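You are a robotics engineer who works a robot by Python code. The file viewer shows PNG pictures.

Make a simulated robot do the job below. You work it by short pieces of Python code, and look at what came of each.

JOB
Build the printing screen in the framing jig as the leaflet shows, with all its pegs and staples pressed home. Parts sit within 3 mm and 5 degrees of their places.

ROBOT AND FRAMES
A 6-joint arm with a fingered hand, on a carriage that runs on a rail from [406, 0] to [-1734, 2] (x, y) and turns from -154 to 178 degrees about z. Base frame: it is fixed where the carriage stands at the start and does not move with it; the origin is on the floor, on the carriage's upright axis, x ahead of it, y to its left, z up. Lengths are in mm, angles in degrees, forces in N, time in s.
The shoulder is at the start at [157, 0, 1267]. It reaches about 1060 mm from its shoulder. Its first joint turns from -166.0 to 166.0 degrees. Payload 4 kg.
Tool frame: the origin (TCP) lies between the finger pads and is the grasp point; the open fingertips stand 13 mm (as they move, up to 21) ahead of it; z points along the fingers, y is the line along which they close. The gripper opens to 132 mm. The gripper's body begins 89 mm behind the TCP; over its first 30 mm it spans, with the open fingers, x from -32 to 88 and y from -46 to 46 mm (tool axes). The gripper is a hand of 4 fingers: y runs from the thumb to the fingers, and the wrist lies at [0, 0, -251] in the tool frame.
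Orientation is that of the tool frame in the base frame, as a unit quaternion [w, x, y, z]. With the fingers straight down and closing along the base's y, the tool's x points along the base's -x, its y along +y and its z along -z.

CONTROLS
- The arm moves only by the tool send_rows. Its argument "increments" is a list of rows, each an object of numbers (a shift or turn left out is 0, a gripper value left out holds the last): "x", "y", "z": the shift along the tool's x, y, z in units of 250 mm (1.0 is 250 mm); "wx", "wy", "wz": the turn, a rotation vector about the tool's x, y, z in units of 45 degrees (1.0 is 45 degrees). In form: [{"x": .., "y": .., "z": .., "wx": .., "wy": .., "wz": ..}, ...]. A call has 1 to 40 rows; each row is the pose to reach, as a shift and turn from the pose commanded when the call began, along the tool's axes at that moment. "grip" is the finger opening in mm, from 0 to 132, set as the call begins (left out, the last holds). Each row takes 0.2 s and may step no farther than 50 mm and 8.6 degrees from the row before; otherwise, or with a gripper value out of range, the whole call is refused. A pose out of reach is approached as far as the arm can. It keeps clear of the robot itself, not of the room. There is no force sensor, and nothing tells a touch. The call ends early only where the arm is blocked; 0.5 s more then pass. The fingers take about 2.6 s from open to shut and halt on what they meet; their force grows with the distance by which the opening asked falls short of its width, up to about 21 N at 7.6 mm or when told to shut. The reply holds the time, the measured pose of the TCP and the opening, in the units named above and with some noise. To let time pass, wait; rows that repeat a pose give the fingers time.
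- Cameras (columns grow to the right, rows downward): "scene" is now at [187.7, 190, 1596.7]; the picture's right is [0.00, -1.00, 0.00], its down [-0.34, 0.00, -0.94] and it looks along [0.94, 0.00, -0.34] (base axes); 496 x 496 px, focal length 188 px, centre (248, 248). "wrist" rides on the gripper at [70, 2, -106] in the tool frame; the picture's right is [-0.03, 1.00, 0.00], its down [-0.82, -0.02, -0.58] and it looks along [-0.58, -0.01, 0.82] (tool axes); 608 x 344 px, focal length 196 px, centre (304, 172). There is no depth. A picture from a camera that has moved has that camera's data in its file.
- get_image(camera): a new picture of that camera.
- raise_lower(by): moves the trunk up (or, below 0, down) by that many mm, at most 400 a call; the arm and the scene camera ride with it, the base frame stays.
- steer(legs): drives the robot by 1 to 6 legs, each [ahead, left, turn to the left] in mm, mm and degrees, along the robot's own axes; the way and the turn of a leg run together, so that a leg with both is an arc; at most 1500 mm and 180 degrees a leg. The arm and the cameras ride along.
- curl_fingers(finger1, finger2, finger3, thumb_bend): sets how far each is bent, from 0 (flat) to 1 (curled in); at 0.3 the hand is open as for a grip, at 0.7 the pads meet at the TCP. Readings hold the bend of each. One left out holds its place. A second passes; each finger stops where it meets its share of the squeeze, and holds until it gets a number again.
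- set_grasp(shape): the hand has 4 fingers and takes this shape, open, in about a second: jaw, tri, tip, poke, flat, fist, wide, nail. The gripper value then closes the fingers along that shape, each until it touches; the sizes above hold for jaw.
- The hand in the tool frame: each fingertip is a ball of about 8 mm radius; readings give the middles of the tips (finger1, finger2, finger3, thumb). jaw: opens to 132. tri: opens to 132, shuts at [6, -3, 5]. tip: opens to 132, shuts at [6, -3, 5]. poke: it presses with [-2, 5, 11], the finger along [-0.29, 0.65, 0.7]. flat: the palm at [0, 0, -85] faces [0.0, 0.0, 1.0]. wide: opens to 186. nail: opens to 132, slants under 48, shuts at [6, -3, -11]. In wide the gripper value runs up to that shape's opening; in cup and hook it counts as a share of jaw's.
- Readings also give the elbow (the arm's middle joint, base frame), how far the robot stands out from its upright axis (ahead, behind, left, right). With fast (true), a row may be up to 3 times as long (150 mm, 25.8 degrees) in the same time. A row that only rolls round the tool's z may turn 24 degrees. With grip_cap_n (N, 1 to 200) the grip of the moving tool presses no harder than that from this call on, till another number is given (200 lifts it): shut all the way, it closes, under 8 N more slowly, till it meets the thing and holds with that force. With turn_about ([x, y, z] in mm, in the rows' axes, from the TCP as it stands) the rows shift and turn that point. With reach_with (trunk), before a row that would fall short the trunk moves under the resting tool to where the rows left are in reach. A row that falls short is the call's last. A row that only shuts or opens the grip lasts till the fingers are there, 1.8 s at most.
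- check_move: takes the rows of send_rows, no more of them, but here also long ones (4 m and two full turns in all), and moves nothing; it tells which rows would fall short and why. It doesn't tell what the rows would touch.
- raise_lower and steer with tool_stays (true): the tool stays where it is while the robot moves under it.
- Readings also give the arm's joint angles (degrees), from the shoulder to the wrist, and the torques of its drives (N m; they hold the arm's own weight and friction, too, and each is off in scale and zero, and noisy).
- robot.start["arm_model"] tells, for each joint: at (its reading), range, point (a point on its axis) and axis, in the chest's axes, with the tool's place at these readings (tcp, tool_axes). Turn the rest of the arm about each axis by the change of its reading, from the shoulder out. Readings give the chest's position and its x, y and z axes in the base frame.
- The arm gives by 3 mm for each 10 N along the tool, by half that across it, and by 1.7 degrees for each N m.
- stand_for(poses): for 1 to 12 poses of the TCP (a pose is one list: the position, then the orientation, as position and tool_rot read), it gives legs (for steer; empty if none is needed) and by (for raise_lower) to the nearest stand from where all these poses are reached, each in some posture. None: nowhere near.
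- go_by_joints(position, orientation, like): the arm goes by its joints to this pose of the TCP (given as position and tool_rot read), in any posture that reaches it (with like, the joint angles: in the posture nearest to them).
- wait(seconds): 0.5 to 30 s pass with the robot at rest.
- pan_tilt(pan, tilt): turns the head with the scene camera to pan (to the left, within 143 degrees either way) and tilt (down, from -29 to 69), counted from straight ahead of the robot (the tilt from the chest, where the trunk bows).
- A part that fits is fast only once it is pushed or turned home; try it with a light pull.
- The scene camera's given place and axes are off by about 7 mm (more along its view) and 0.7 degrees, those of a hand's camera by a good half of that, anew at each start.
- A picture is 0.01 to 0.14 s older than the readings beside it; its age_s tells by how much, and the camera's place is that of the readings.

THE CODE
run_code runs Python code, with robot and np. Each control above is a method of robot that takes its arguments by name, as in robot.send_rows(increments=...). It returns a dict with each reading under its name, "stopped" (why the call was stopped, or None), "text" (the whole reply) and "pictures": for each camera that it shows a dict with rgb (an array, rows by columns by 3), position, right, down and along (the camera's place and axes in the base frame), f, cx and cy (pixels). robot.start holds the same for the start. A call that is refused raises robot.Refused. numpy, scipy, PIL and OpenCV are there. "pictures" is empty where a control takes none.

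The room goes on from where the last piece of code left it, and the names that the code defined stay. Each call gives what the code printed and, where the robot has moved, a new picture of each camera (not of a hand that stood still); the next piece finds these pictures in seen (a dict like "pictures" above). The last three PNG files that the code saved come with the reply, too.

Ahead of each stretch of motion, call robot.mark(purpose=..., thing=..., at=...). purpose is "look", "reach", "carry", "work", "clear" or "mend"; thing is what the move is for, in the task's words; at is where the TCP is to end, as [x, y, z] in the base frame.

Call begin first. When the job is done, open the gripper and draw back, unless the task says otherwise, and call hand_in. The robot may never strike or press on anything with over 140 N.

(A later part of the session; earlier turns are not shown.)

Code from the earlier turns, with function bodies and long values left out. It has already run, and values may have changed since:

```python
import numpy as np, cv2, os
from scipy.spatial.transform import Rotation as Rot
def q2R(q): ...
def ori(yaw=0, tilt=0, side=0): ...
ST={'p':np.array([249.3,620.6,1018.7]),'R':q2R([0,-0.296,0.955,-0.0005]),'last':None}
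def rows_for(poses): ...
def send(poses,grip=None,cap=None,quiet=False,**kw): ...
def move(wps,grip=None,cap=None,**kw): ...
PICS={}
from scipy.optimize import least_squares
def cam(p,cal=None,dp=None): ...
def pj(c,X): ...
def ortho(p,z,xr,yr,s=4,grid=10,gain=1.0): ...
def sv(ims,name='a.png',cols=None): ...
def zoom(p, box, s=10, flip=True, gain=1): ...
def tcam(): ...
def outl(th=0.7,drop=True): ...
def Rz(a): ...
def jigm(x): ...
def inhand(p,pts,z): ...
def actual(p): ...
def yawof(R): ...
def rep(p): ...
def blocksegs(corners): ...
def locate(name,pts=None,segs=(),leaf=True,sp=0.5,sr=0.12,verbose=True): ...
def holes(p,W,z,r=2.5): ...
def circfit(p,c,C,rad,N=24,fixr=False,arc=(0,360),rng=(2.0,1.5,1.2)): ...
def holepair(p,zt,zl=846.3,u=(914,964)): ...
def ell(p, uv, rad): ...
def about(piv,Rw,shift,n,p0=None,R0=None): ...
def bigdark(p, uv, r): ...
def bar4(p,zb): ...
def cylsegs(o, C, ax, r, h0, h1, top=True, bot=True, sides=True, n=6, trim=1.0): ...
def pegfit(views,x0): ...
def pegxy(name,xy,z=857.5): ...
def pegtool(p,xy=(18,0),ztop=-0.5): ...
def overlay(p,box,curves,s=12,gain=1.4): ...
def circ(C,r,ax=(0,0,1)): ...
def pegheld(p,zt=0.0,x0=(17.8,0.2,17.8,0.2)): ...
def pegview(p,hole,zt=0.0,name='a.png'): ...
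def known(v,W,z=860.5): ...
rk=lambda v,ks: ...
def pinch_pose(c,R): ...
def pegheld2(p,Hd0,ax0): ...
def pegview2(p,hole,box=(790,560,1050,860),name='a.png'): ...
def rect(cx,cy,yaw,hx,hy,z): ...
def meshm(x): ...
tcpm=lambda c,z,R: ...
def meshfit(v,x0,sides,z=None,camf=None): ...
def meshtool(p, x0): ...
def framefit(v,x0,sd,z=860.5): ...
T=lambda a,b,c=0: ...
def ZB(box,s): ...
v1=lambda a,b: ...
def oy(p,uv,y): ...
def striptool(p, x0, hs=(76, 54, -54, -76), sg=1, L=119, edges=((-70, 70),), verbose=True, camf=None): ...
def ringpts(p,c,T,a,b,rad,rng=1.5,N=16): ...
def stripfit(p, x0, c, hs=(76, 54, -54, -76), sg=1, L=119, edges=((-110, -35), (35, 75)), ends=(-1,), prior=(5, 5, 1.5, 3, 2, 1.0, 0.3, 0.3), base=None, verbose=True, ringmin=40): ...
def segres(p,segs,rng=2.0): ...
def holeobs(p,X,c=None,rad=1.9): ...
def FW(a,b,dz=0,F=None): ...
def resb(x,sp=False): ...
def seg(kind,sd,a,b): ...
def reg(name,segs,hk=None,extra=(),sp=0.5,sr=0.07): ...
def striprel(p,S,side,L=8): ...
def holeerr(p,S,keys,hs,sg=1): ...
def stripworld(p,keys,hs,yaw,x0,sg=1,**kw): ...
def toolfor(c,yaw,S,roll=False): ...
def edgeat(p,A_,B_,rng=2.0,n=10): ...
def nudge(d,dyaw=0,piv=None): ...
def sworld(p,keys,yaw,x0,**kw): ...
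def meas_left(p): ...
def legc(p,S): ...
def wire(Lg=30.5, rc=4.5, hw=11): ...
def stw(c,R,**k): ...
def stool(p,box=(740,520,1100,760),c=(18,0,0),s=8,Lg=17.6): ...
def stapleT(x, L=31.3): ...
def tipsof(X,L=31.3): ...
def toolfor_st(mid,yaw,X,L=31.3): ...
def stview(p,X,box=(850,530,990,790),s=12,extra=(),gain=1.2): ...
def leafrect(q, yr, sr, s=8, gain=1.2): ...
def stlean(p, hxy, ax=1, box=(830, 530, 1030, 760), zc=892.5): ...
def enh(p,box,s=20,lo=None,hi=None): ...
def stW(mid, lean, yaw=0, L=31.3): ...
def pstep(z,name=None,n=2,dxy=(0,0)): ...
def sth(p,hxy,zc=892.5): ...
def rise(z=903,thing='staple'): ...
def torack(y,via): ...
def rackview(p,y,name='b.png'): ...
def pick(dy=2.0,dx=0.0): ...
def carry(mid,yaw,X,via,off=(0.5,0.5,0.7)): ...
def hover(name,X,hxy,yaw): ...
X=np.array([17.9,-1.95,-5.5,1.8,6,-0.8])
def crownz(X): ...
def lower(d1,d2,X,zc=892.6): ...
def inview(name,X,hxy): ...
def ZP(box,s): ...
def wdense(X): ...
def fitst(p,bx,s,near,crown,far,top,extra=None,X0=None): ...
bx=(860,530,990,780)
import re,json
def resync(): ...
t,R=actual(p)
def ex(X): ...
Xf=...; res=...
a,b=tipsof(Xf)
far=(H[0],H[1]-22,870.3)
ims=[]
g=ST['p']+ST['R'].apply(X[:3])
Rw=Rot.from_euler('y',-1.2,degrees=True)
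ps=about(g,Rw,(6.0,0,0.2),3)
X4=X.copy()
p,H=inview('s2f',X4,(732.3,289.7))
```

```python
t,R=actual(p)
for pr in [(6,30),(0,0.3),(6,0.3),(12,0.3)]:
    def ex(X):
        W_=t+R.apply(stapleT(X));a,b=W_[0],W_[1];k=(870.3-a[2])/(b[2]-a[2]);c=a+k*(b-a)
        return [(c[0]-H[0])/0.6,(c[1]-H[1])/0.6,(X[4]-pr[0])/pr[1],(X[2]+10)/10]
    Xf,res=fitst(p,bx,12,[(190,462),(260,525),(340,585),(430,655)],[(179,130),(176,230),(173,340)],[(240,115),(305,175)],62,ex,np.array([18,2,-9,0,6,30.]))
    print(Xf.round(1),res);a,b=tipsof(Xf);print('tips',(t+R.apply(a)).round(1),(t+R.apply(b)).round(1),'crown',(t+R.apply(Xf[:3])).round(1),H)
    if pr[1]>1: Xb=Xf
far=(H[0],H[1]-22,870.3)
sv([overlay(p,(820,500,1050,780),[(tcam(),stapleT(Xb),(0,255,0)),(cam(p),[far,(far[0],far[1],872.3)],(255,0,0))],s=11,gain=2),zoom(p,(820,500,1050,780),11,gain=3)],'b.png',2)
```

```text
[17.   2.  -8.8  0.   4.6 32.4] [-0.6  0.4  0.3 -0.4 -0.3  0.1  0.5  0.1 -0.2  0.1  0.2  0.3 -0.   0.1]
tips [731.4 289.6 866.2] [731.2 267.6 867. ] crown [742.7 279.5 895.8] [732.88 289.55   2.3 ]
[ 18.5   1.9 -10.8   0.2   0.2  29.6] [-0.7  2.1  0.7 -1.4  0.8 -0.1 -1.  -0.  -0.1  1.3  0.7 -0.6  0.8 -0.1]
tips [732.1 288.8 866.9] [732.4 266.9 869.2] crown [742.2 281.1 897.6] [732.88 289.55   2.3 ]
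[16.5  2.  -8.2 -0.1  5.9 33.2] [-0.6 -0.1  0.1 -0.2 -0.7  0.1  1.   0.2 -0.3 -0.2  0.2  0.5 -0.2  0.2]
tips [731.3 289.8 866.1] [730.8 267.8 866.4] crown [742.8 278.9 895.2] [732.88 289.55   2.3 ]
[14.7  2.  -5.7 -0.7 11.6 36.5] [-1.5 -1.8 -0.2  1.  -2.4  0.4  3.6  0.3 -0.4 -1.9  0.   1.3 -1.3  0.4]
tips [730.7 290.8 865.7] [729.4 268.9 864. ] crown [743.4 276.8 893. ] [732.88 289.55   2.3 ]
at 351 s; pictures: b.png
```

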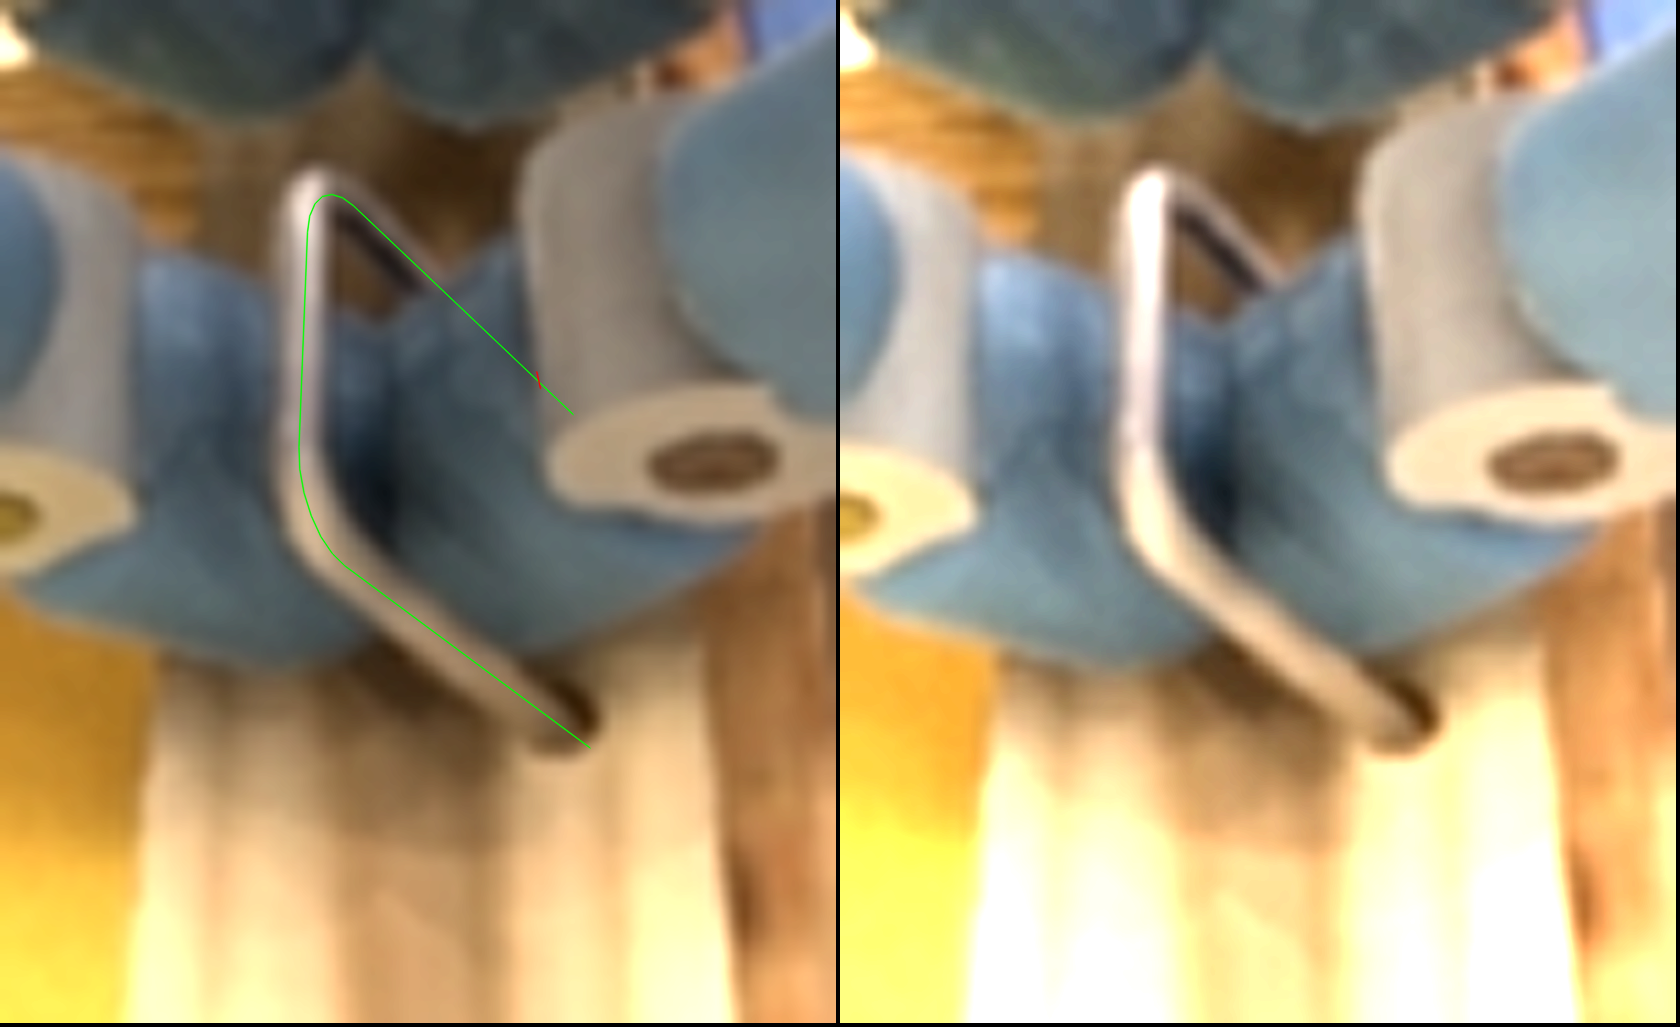

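```python
g=ST['p']+ST['R'].apply(Xb[:3]);Rw=Rot.from_euler('y',3.6,degrees=True)
ps=about(g,Rw,(-10.2,-0.5,-0.2),4)
tx=robot.check_move(increments=rows_for(ps))['text'];print(tx);assert tx.startswith('every')
robot.mark(purpose='mend',thing='staple',at=[float(v) for v in ps[-1][0]]);send(ps)
X4=X.copy();X4[5]=8
p,H=inview('s2g',X4,(732.3,289.7))
```

```text
every row is in reach
fingertips at the last pose, as now bent (base frame): [[733.0, 278.0, 883.0], [736.0, 243.0, 886.0], [725.0, 242.0, 885.0], [725.0, 278.0, 881.0]]
t 352.1 cmd [730.8 260.8 888.8] err [-1.6  0.5  0.2] rot err [ 0.17 -0.13 -0.07] w 0.0 stopped None
actual [729.36 261.74 888.65] rot err [ 0.22 -0.06 -0.03] yaw -88.84 pos err [-1.4   0.96 -0.16]
hole (array([731.14, 290.22,   2.32]), 20, 0.17)
tips [726.27 290.93 860.54] [726.02 268.93 860.62] crown [726.33 280.04 891.88]
at 352 s; pictures: scene, wrist, b.png
```

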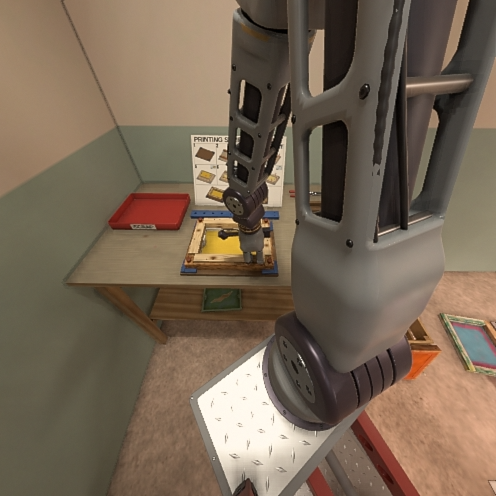

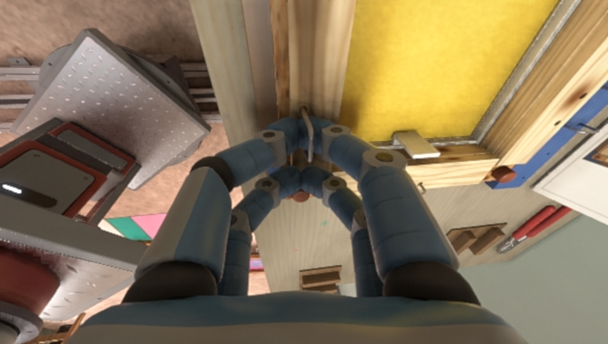

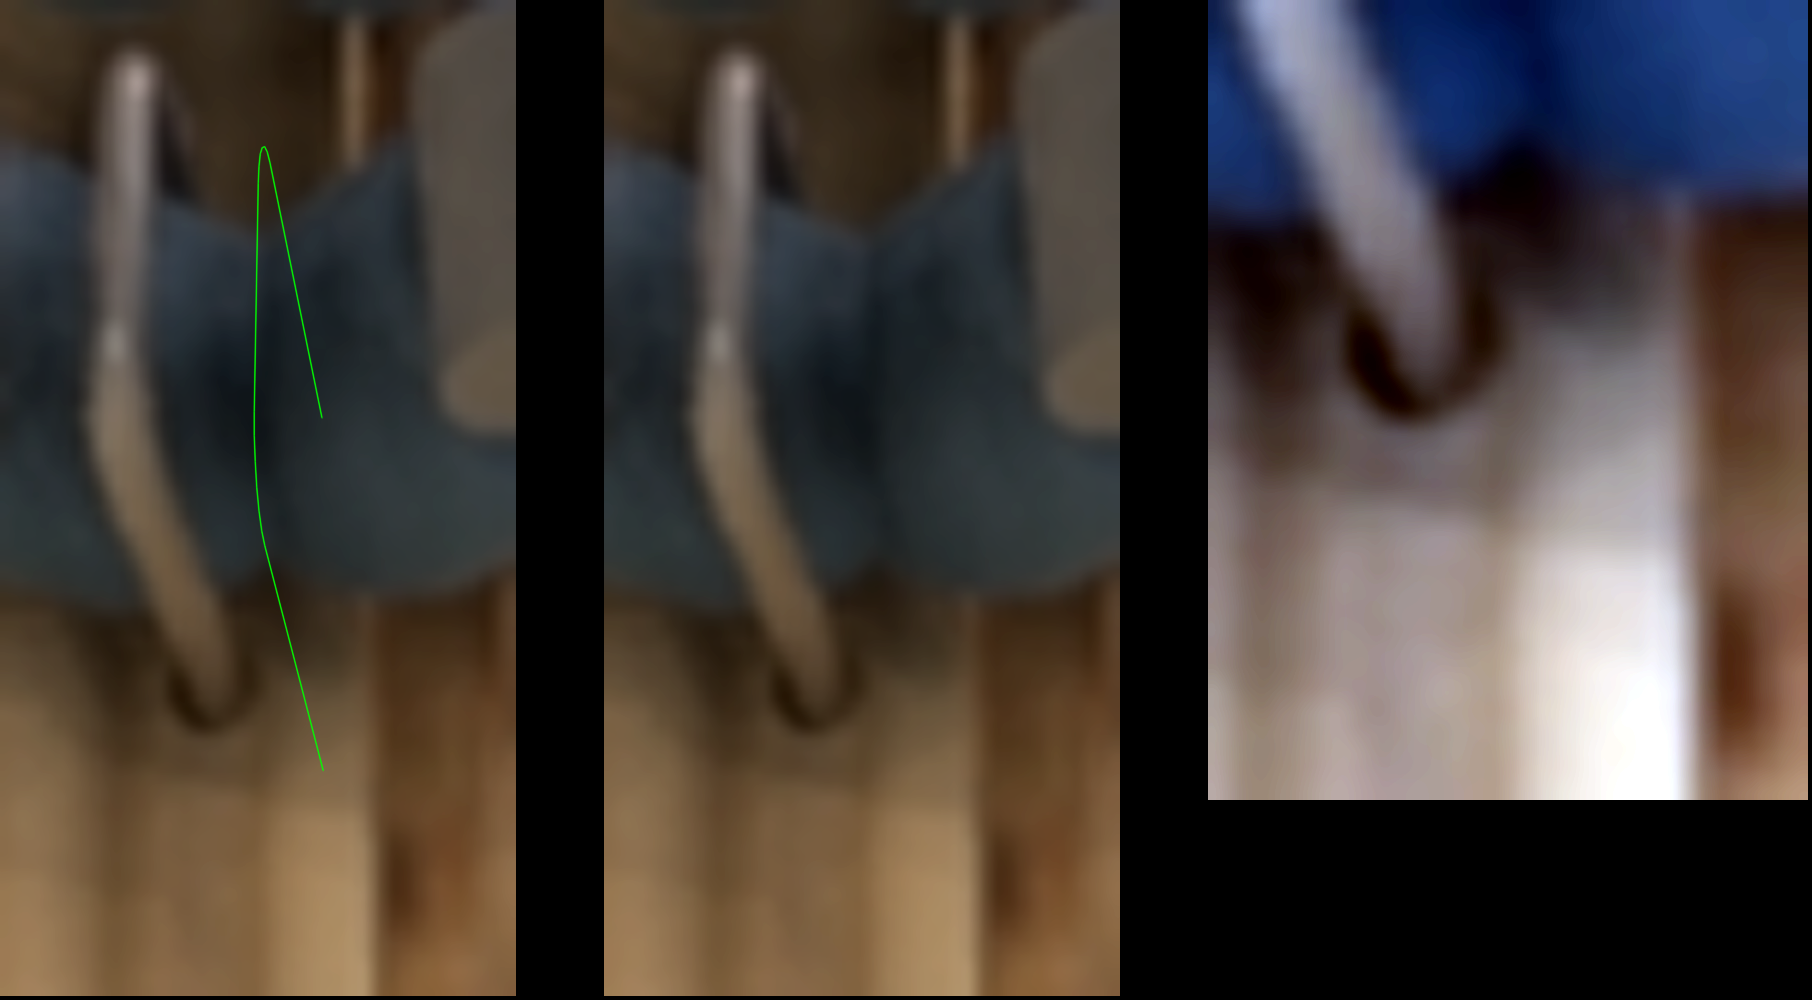

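```python
ims=[]
bx2=(860,520,980,740)
for zt in (861.2,866.3,869.5):
    ims.append(overlay(p,bx2,[(cam(p),stW((H[0]-0.4,H[1]-11,zt),2.5,-90),(0,255,0))],s=12,gain=1.8))
q=PICS['n5'];h=circfit(q,cam(q),(825.5,210.5,870.3),2.3,fixr=True)[0]
ims.append(overlay(q,bx2,[(cam(q),stW((h[0]+11,h[1],861.2),6,0),(0,255,0))],s=12,gain=1.5))
sv(ims,'b.png',4)
ims=[]
for k,W in [('la7',(732.4,289.5)),('la7',(732.4,397.5)),('la7b',(732.4,267.5)),('lb7',(942.5,290.6)),('lb7',(942.5,398.6)),('sa6',(825.6,209.6)),('m0',(824.6,209.2)),('sb6',(848,479.2))]:
    im=np.ascontiguousarray(ortho(PICS[k],870.3,(W[0]-8,W[0]+8),(W[1]-8,W[1]+8),s=24,grid=0,gain=2.5));cv2.putText(im,k,(5,20),0,0.6,(255,0,0),2);ims.append(im)
sv(ims,'a.png',4)
```

```text
at 352 s; pictures: b.png, a.png
```

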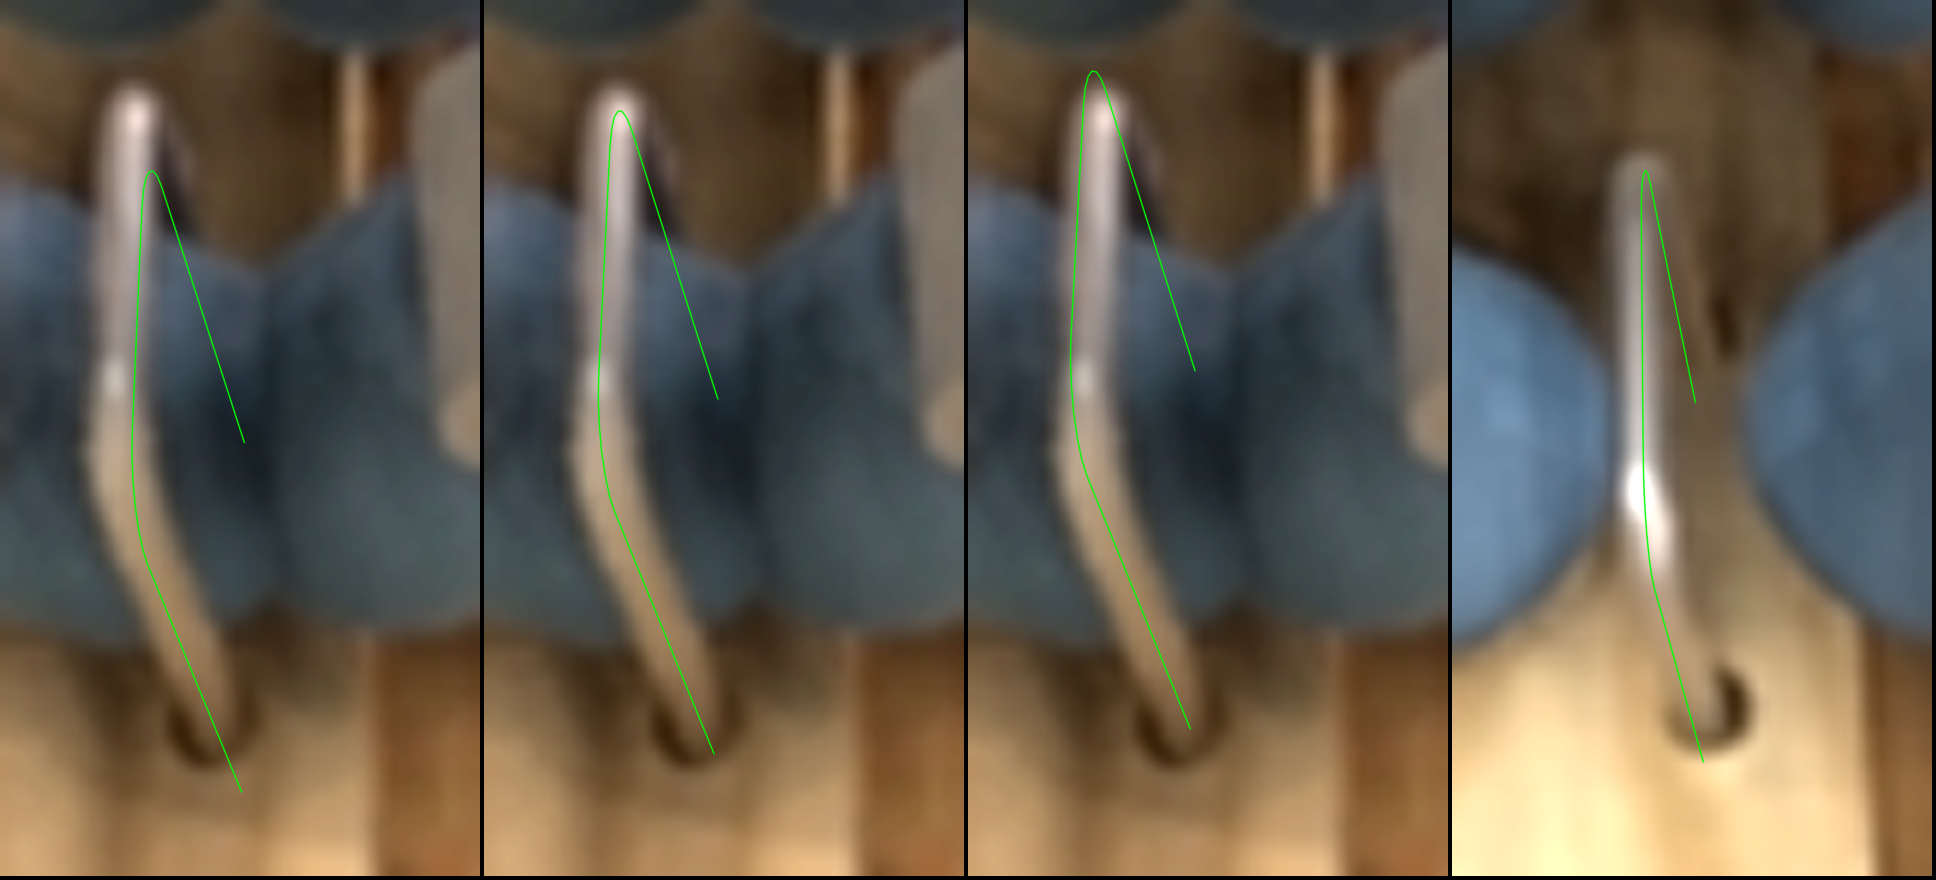

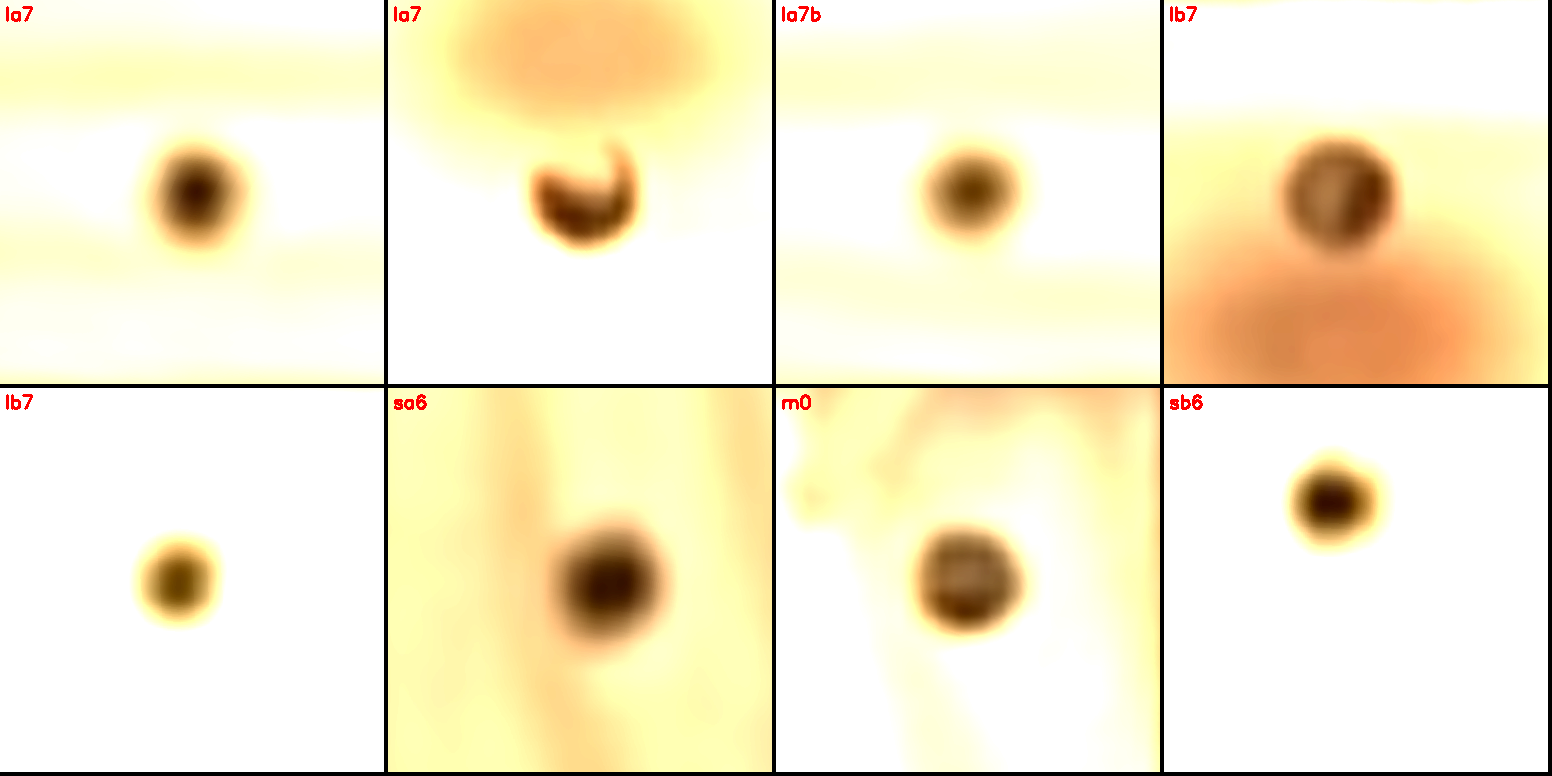

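```python
g0=ST['p']+ST['R'].apply(X[:3]);print(g0)
Rlev=toolfor_st((0,0,0),-90,np.array([17,-2,-5.5,1.2,6,0]))[1]
print(np.degrees((ST['R']*Rlev.inv()).as_rotvec()))
def gpose(gx,gz,roll,gy=None):
    R_=Rot.from_euler('y',-roll,degrees=True)*Rlev
    return np.array([gx,g0[1] if gy is None else gy,gz])-R_.apply(X[:3]),R_
seq=[(730.5,892.0,8.3),(733.5,892.0,9.0),(736.5,892.2,9.8),(738.2,893.6,10.3),(739.6,895.2,10.8),(740.6,896.8,11),(738.5,897.6,8.5),(735.5,898.3,5.5),(733.0,898.7,2.5),(731.5,898.8,0),(731.5,898.8,0),(732.4,898.8,0)]
ps=[gpose(*s) for s in seq]
tx=robot.check_move(increments=rows_for(ps))['text'];print(tx);assert tx.startswith('every')
robot.mark(purpose='mend',thing='staple',at=[float(v) for v in ps[-1][0]]);send(ps)
X4=np.array([17,-1.95,-5.5,1.2,6,0])
p,H=inview('s2h',X4,(732.0,289.9))
```

```text
[727.71556448 279.09397415 891.97608192]
[-0.25483995 -7.55802426  0.82444881]
every row is in reach
fingertips at the last pose, as now bent (base frame): [[736.0, 278.0, 889.0], [739.0, 243.0, 892.0], [728.0, 242.0, 892.0], [728.0, 278.0, 888.0]]
t 354.7 cmd [734.7 260.8 895.2] err [-0.3 -0.1 -0.8] rot err [ 0.01 -0.26  0.03] w 0.0 stopped None
actual [735.3  261.16 894.19] rot err [-0.01 -0.34  0.05] yaw -88.79 pos err [ 0.56  0.39 -1.01]
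hole (array([732.01, 290.09,   2.3 ]), 20, 0.05)
tips [733.12 289.59 866.57] [733.14 267.59 866.57] crown [732.94 278.59 897.87]
at 355 s; pictures: scene, wrist, b.png
```

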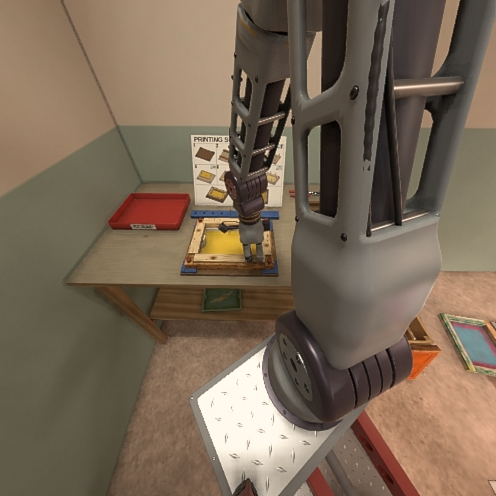

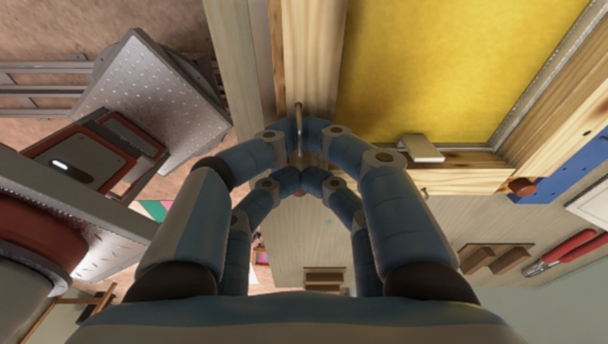

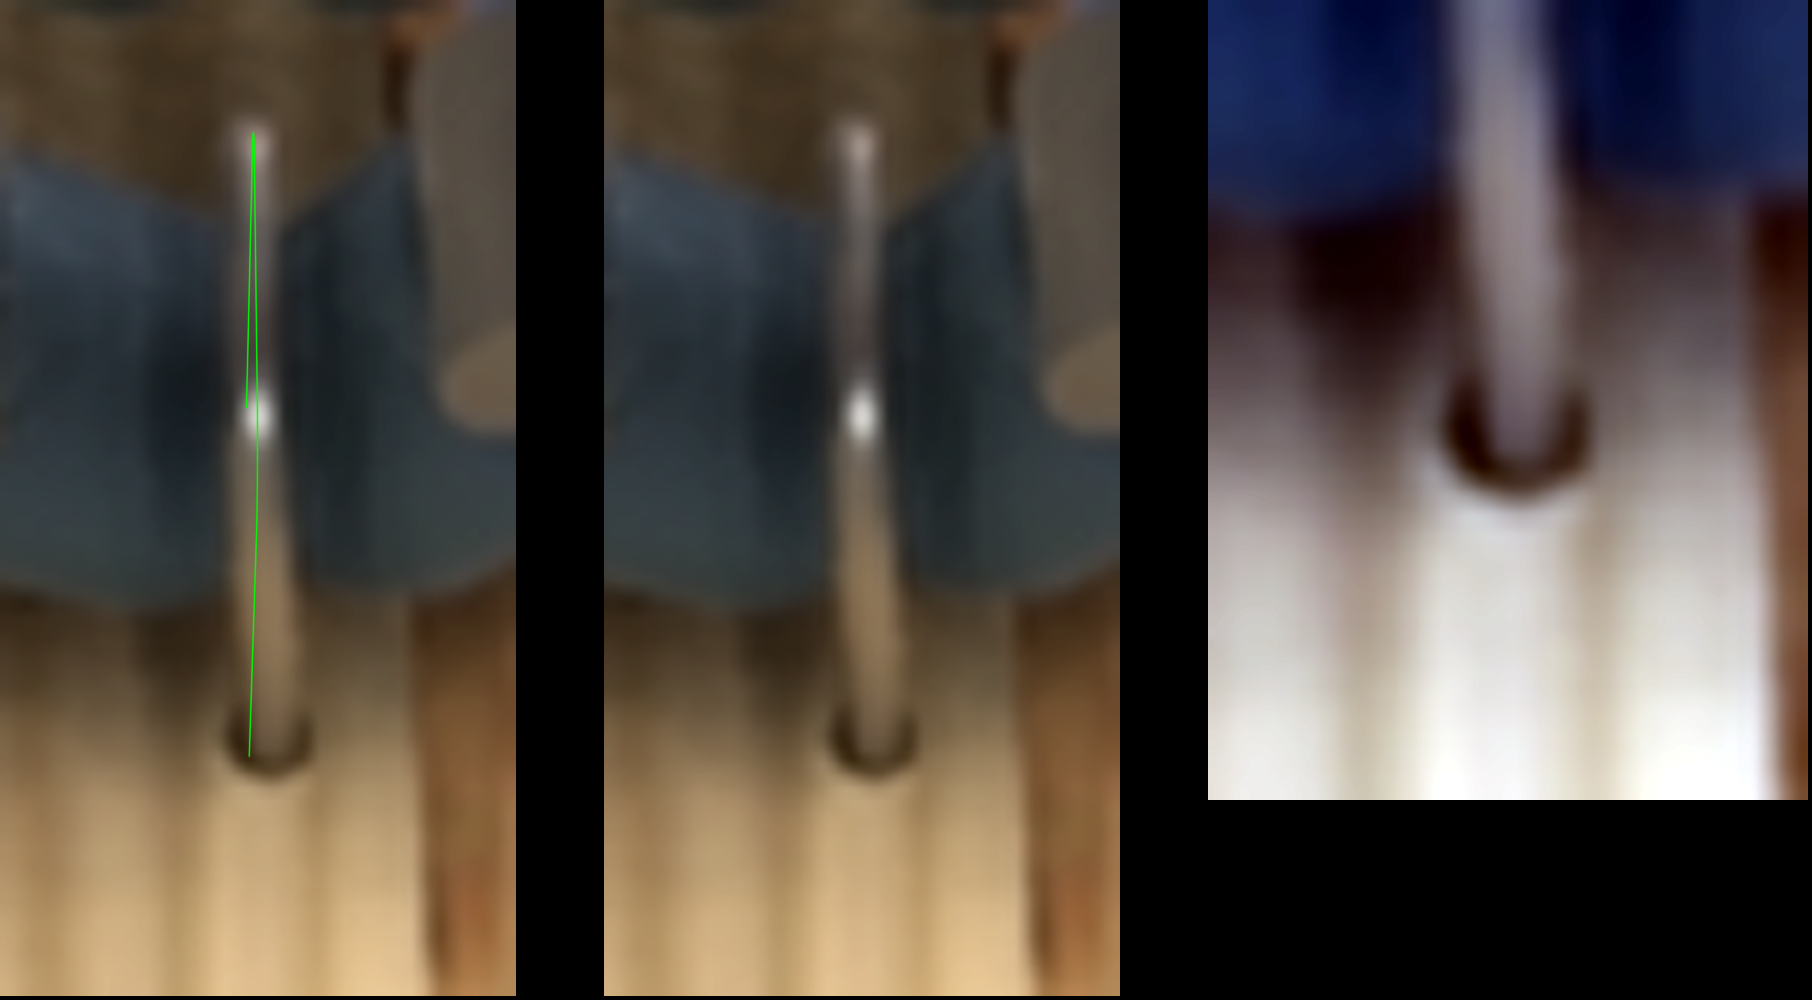

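```python
tt,RR=nudge((-0.3,0,-2.8));robot.mark(purpose='carry',thing='staple',at=[float(v) for v in tt])
move([(tt,RR,1.5)])
X4=np.array([17.3,-1.95,-5.5,1.2,6,2])
p,H=inview('s2i',X4,(732.0,289.9))
```

```text
t 355.7 cmd [734.4 260.8 892.4] err [ 1.1  0.3 -0.6] rot err [-0.07 -0.34  0.03] w 0.0 stopped None
actual [735.96 261.09 891.74] rot err [-0.12 -0.37  0.08] yaw -88.76 pos err [ 1.53  0.33 -0.67]
hole (array([732.38, 289.49,   2.3 ]), 18, 0.1)
tips [732.74 289.74 864.03] [732.69 267.74 864.09] crown [733.59 278.83 895.35]
at 356 s; pictures: scene, wrist, b.png
```

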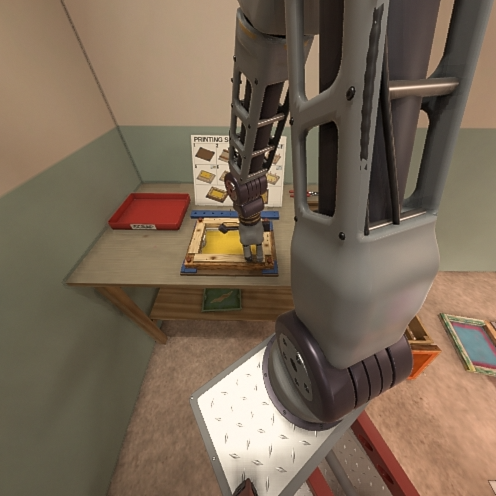

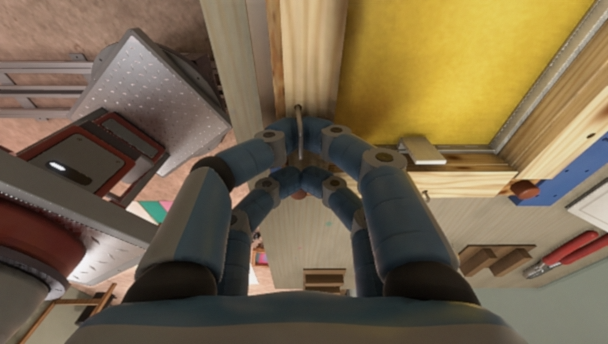

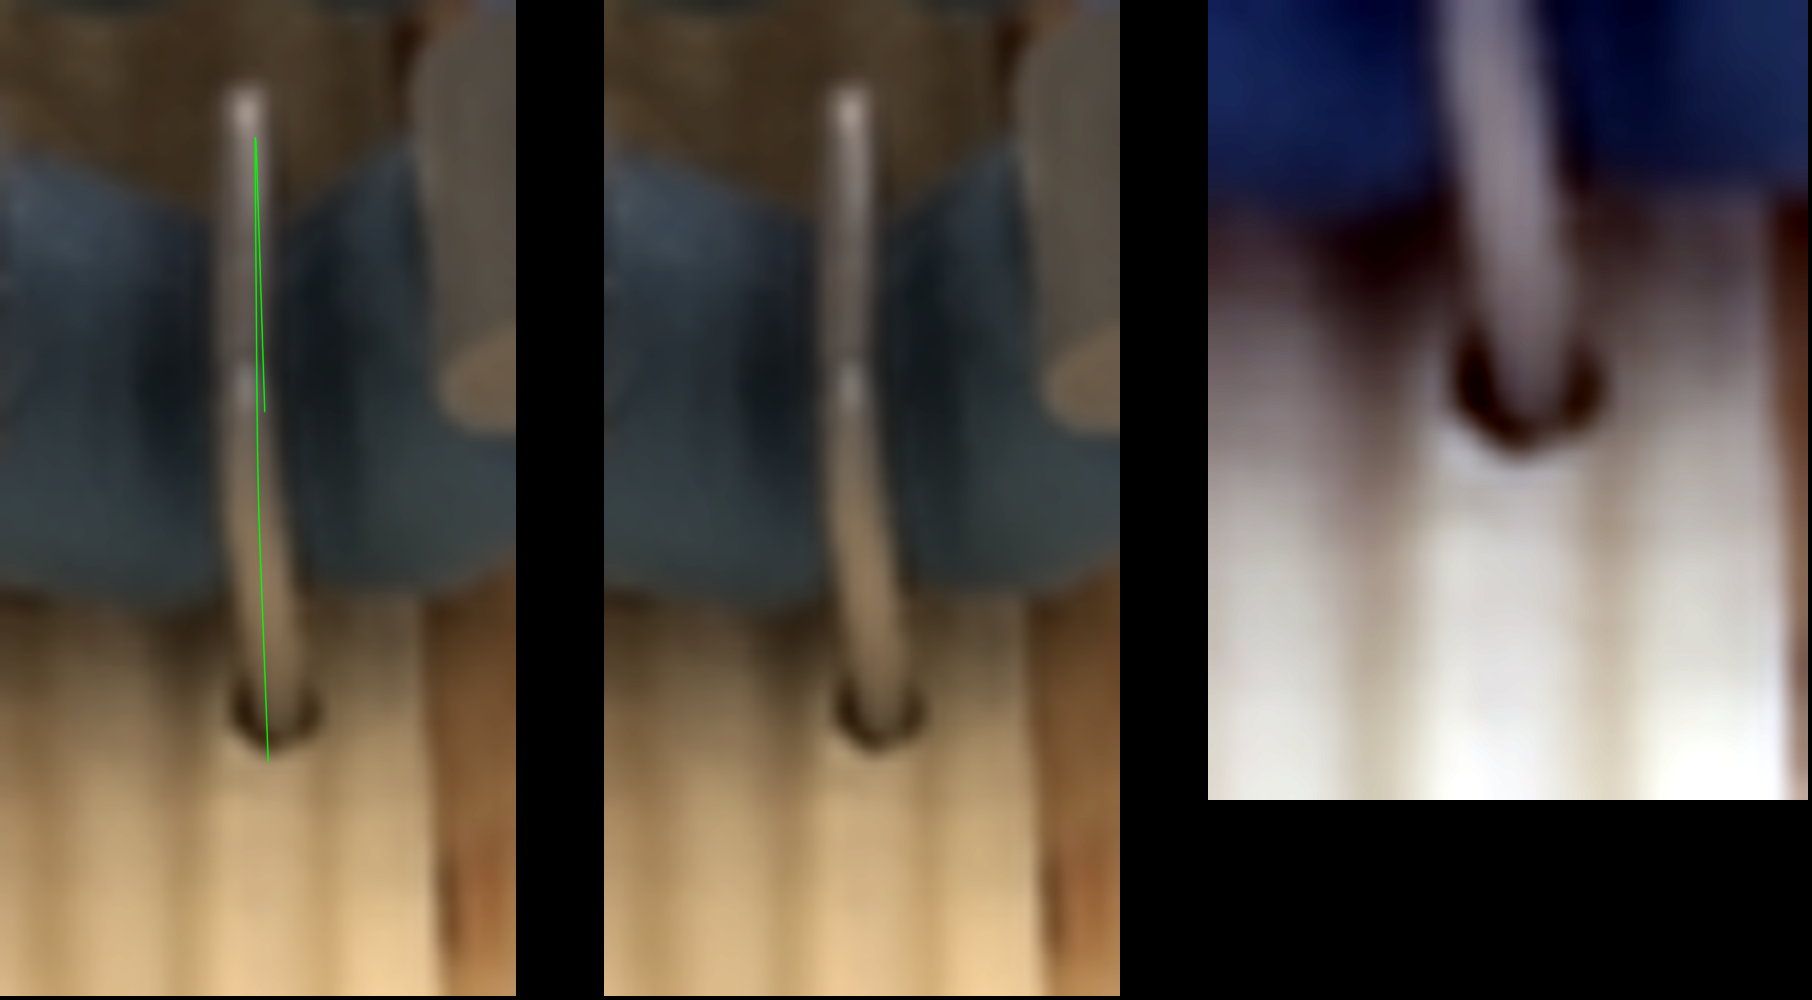

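```python
def tri(rays):
    A=np.zeros((3,3));b=np.zeros(3)
    for o,d in rays:
        d=d/np.linalg.norm(d);M=np.eye(3)-np.outer(d,d);A+=M;b+=M@o
    x=np.linalg.solve(A,b);return x,[round(float(np.linalg.norm(np.cross(x-o,d/np.linalg.norm(d)))),2) for o,d in rays]
for nm,W,ks in [('N1',(732.4,289.5),['la7','la7b','sa3','sa4','sa5','sa6','s2c','sb6','sb3']),('N0',(732.4,267.5),['la7','la7b','sa3','sa4','sa5','sa6']),('F2',(942.5,398.6),['lb7','m0','m1','n6','sb3','sb6','k11']),('F3',(942.5,420.6),['lb7','m0','m1','n6','sb3','sb6','k11']),('R0',(825.3,209.5),['sa6','m0','k22','k11'])]:
    rays=[];used=[]
    for k in ks:
        q=PICS[k];c=cam(q);uv=pj(c,(W[0],W[1],870.3));L=(np.r_[W,870.3]-c[0])@c[1][:,2]
        if L<=0 or not(8<uv[0]<600 and 8<uv[1]<290): continue
        try: h=holes(q,[W],870.3)[0]
        except Exception: continue
        d=h-c[0];print(nm,k,h[:2].round(1),'slope',(d[:2]/-d[2]).round(2),'px',uv.round(0))
        rays.append((c[0],d))
    if len(rays)>1: print('   ->',tri(rays))
```

```text
N1 la7 [732.2 289.3] slope [-0.07 -0.9 ] px [297. 194.]
N1 la7b [732.2 289.3] slope [-0.07 -0.9 ] px [297. 194.]
N1 sa3 [732.5 289.4] slope [0.09 0.48] px [415.  51.]
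N1 sa4 [732.4 289.2] slope [0.1  0.58] px [438.  55.]
N1 sa5 [732.1 289. ] slope [0.11 0.61] px [444.  57.]
N1 sa6 [732.  288.4] slope [0.09 0.5 ] px [421.  53.]
N1 s2c [731.3 290.7] slope [-0.02 -0.4 ] px [301. 103.]
N1 sb3 [735.4 282.2] slope [-1.54 -1.31] px [449. 250.]
   -> (array([732.64053265, 288.34011044, 870.30939591]), [0.84, 0.84, 0.95, 0.8, 0.84, 0.61, 2.57, 6.54])
N0 la7 [732.3 267.4] slope [-0.07 -1.06] px [298. 211.]
N0 la7b [732.3 267.4] slope [-0.07 -1.06] px [298. 211.]
N0 sa3 [732.6 267.5] slope [0.09 0.33] px [379.  52.]
N0 sa4 [732.4 267.3] slope [0.1 0.4] px [396.  56.]
N0 sa5 [732.1 267.2] slope [0.11 0.42] px [400.  58.]
N0 sa6 [732.  266.3] slope [0.09 0.35] px [385.  54.]
   -> (array([732.28680958, 267.14825185, 870.08336616]), [0.01, 0.03, 0.48, 0.27, 0.23, 0.75])
F2 lb7 [942.4 399.1] slope [0.07 0.88] px [295. 194.]
F2 m0 [942.2 398.9] slope [1.13 1.27] px [493. 225.]
F2 m1 [943.  399.3] slope [1.17 1.23] px [527. 259.]
F2 n6 [942.5 398.9] slope [1.13 1.33] px [485. 216.]
F2 sb3 [943.2 399.8] slope [-0.09 -0.48] px [416.  56.]
F2 sb6 [944.4 400. ] slope [-0.08 -0.49] px [418.  56.]
F2 k11 [943. 399.] slope [1.14 1.3 ] px [497. 226.]
   -> (array([943.28364785, 399.66663274, 869.76167419]), [0.82, 0.36, 0.22, 0.1, 0.22, 1.04, 0.21])
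F3 lb7 [942.4 421.1] slope [0.07 1.04] px [296. 210.]
F3 m0 [942.1 420.9] slope [1.12 1.43] px [516. 226.]
F3 m1 [942.8 421.3] slope [1.17 1.39] px [558. 264.]
F3 n6 [942.4 420.9] slope [1.13 1.49] px [507. 216.]
F3 sb3 [943.2 421.8] slope [-0.09 -0.33] px [380.  56.]
F3 sb6 [944.4 422.1] slope [-0.08 -0.34] px [384.  56.]
F3 k11 [942.9 421. ] slope [1.14 1.46] px [521. 227.]
   -> (array([943.24493603, 421.81159175, 869.69753645]), [0.84, 0.37, 0.19, 0.11, 0.21, 1.08, 0.27])
R0 sa6 [825.3 208.5] slope [ 0.75 -0.06] px [298. 175.]
R0 m0 [824.6 209.2] slope [ 0.29 -0.08] px [301. 104.]
R0 k22 [824.6 209.2] slope [ 0.29 -0.08] px [301. 104.]
R0 k11 [825.5 209.7] slope [ 0.29 -0.07] px [302. 103.]
   -> (array([824.62281819, 209.21487244, 871.17460183]), [0.69, 0.31, 0.31, 0.82])
at 356 s; pictures: none, as the robot has not moved
```

```python
bxk=(850,530,1030,760)
sv([zoom(PICS[k],bxk,10,gain=1.6) for k in ['k14','k16','k21']],'b.png',3)
sv([enh(PICS[k],(870,640,970,760),14) for k in ['k11','k12','m1','m2','s2c','s2d','s2h','s2i']],'a.png',4)
```

```text
at 356 s; pictures: b.png, a.png
```

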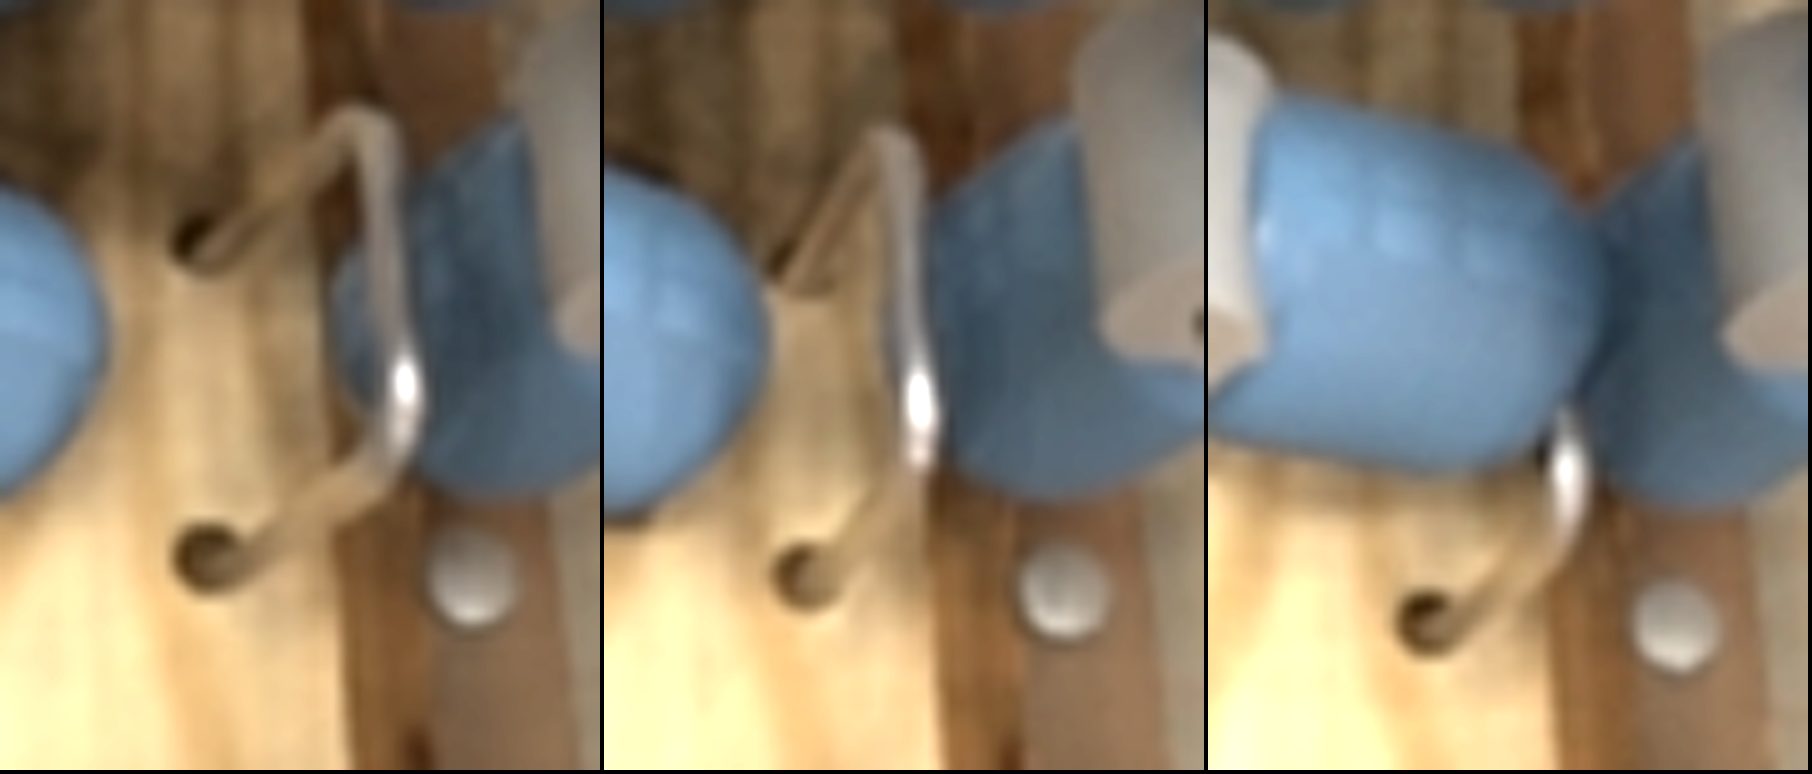

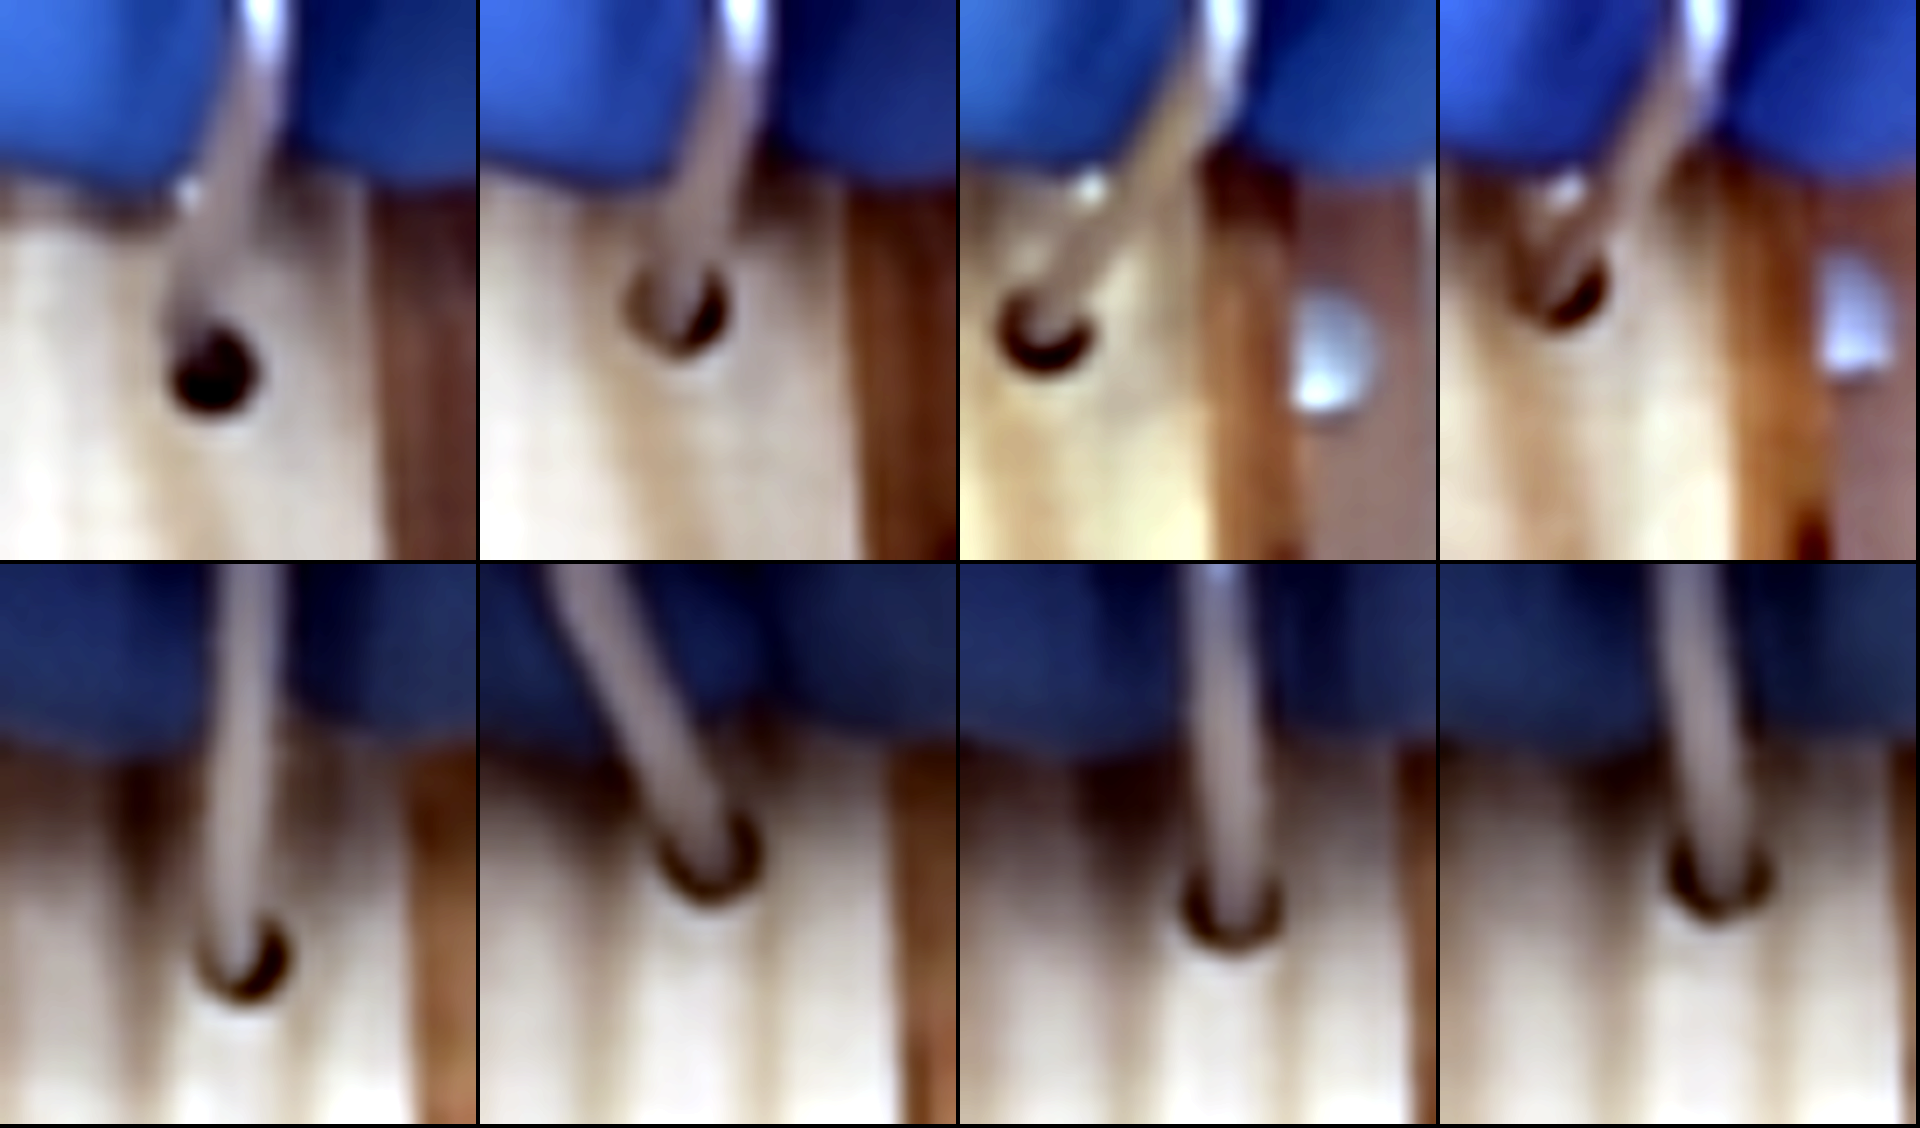

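```python
print(ST['p']+ST['R'].apply(X[:3]),ST['p']+ST['R'].apply([18,0,5]))
ps=[gpose(732.3,897.4,2.5),gpose(732.5,898.4,5),gpose(732.6,898.7,7.5)]
def ppose(P_,roll,pitch,yaw=-89.6):
    R_=Rot.from_euler('y',-roll,degrees=True)*ori(yaw)*Rot.from_euler('y',-pitch,degrees=True)
    return np.array(P_,float)-R_.apply([18,0,5]),R_
print(np.degrees((ppose((0,0,0),0,6,-88.8)[1]*Rlev.inv()).as_rotvec()))
P1=ps[-1][0]+ps[-1][1].apply([18,0,5]);print(P1)
ps2=[ps[-1],ppose(P1+[0.6,0,2],7.8,6,-88.8),ppose(P1+[0.9,0,4.2],7.8,6,-88.9),ppose(P1+[0.0,0.1,6.8],7,5,-89.1),ppose(P1+[-2,0.2,9.3],4.5,3.5,-89.3),ppose((731.9,278.5,899.8),2,1.5,-89.5),ppose((731.6,278.5,901.3),0,0,-89.6)]
for q in ps2: print((q[0]+q[1].apply([18,0,5])).round(1))
tx=robot.check_move(increments=rows_for(ps+ps2))['text'];print(tx)
```

```text
[732.1        279.09397415 896.        ] [734.07047489 278.1369341  885.54706725]
[-0.  0. -0.]
[735.91799872 278.1369341  888.59369213]
[735.9 278.1 888.6]
[736.5 278.1 890.6]
[736.8 278.1 892.8]
[735.9 278.2 895.4]
[733.9 278.3 897.9]
[731.9 278.5 899.8]
[731.6 278.5 901.3]
every row is in reach
fingertips at the last pose, as now bent (base frame): [[732.0, 279.0, 902.0], [736.0, 243.0, 901.0], [725.0, 243.0, 901.0], [725.0, 279.0, 901.0]]
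at 356 s; pictures: scene, wrist
```

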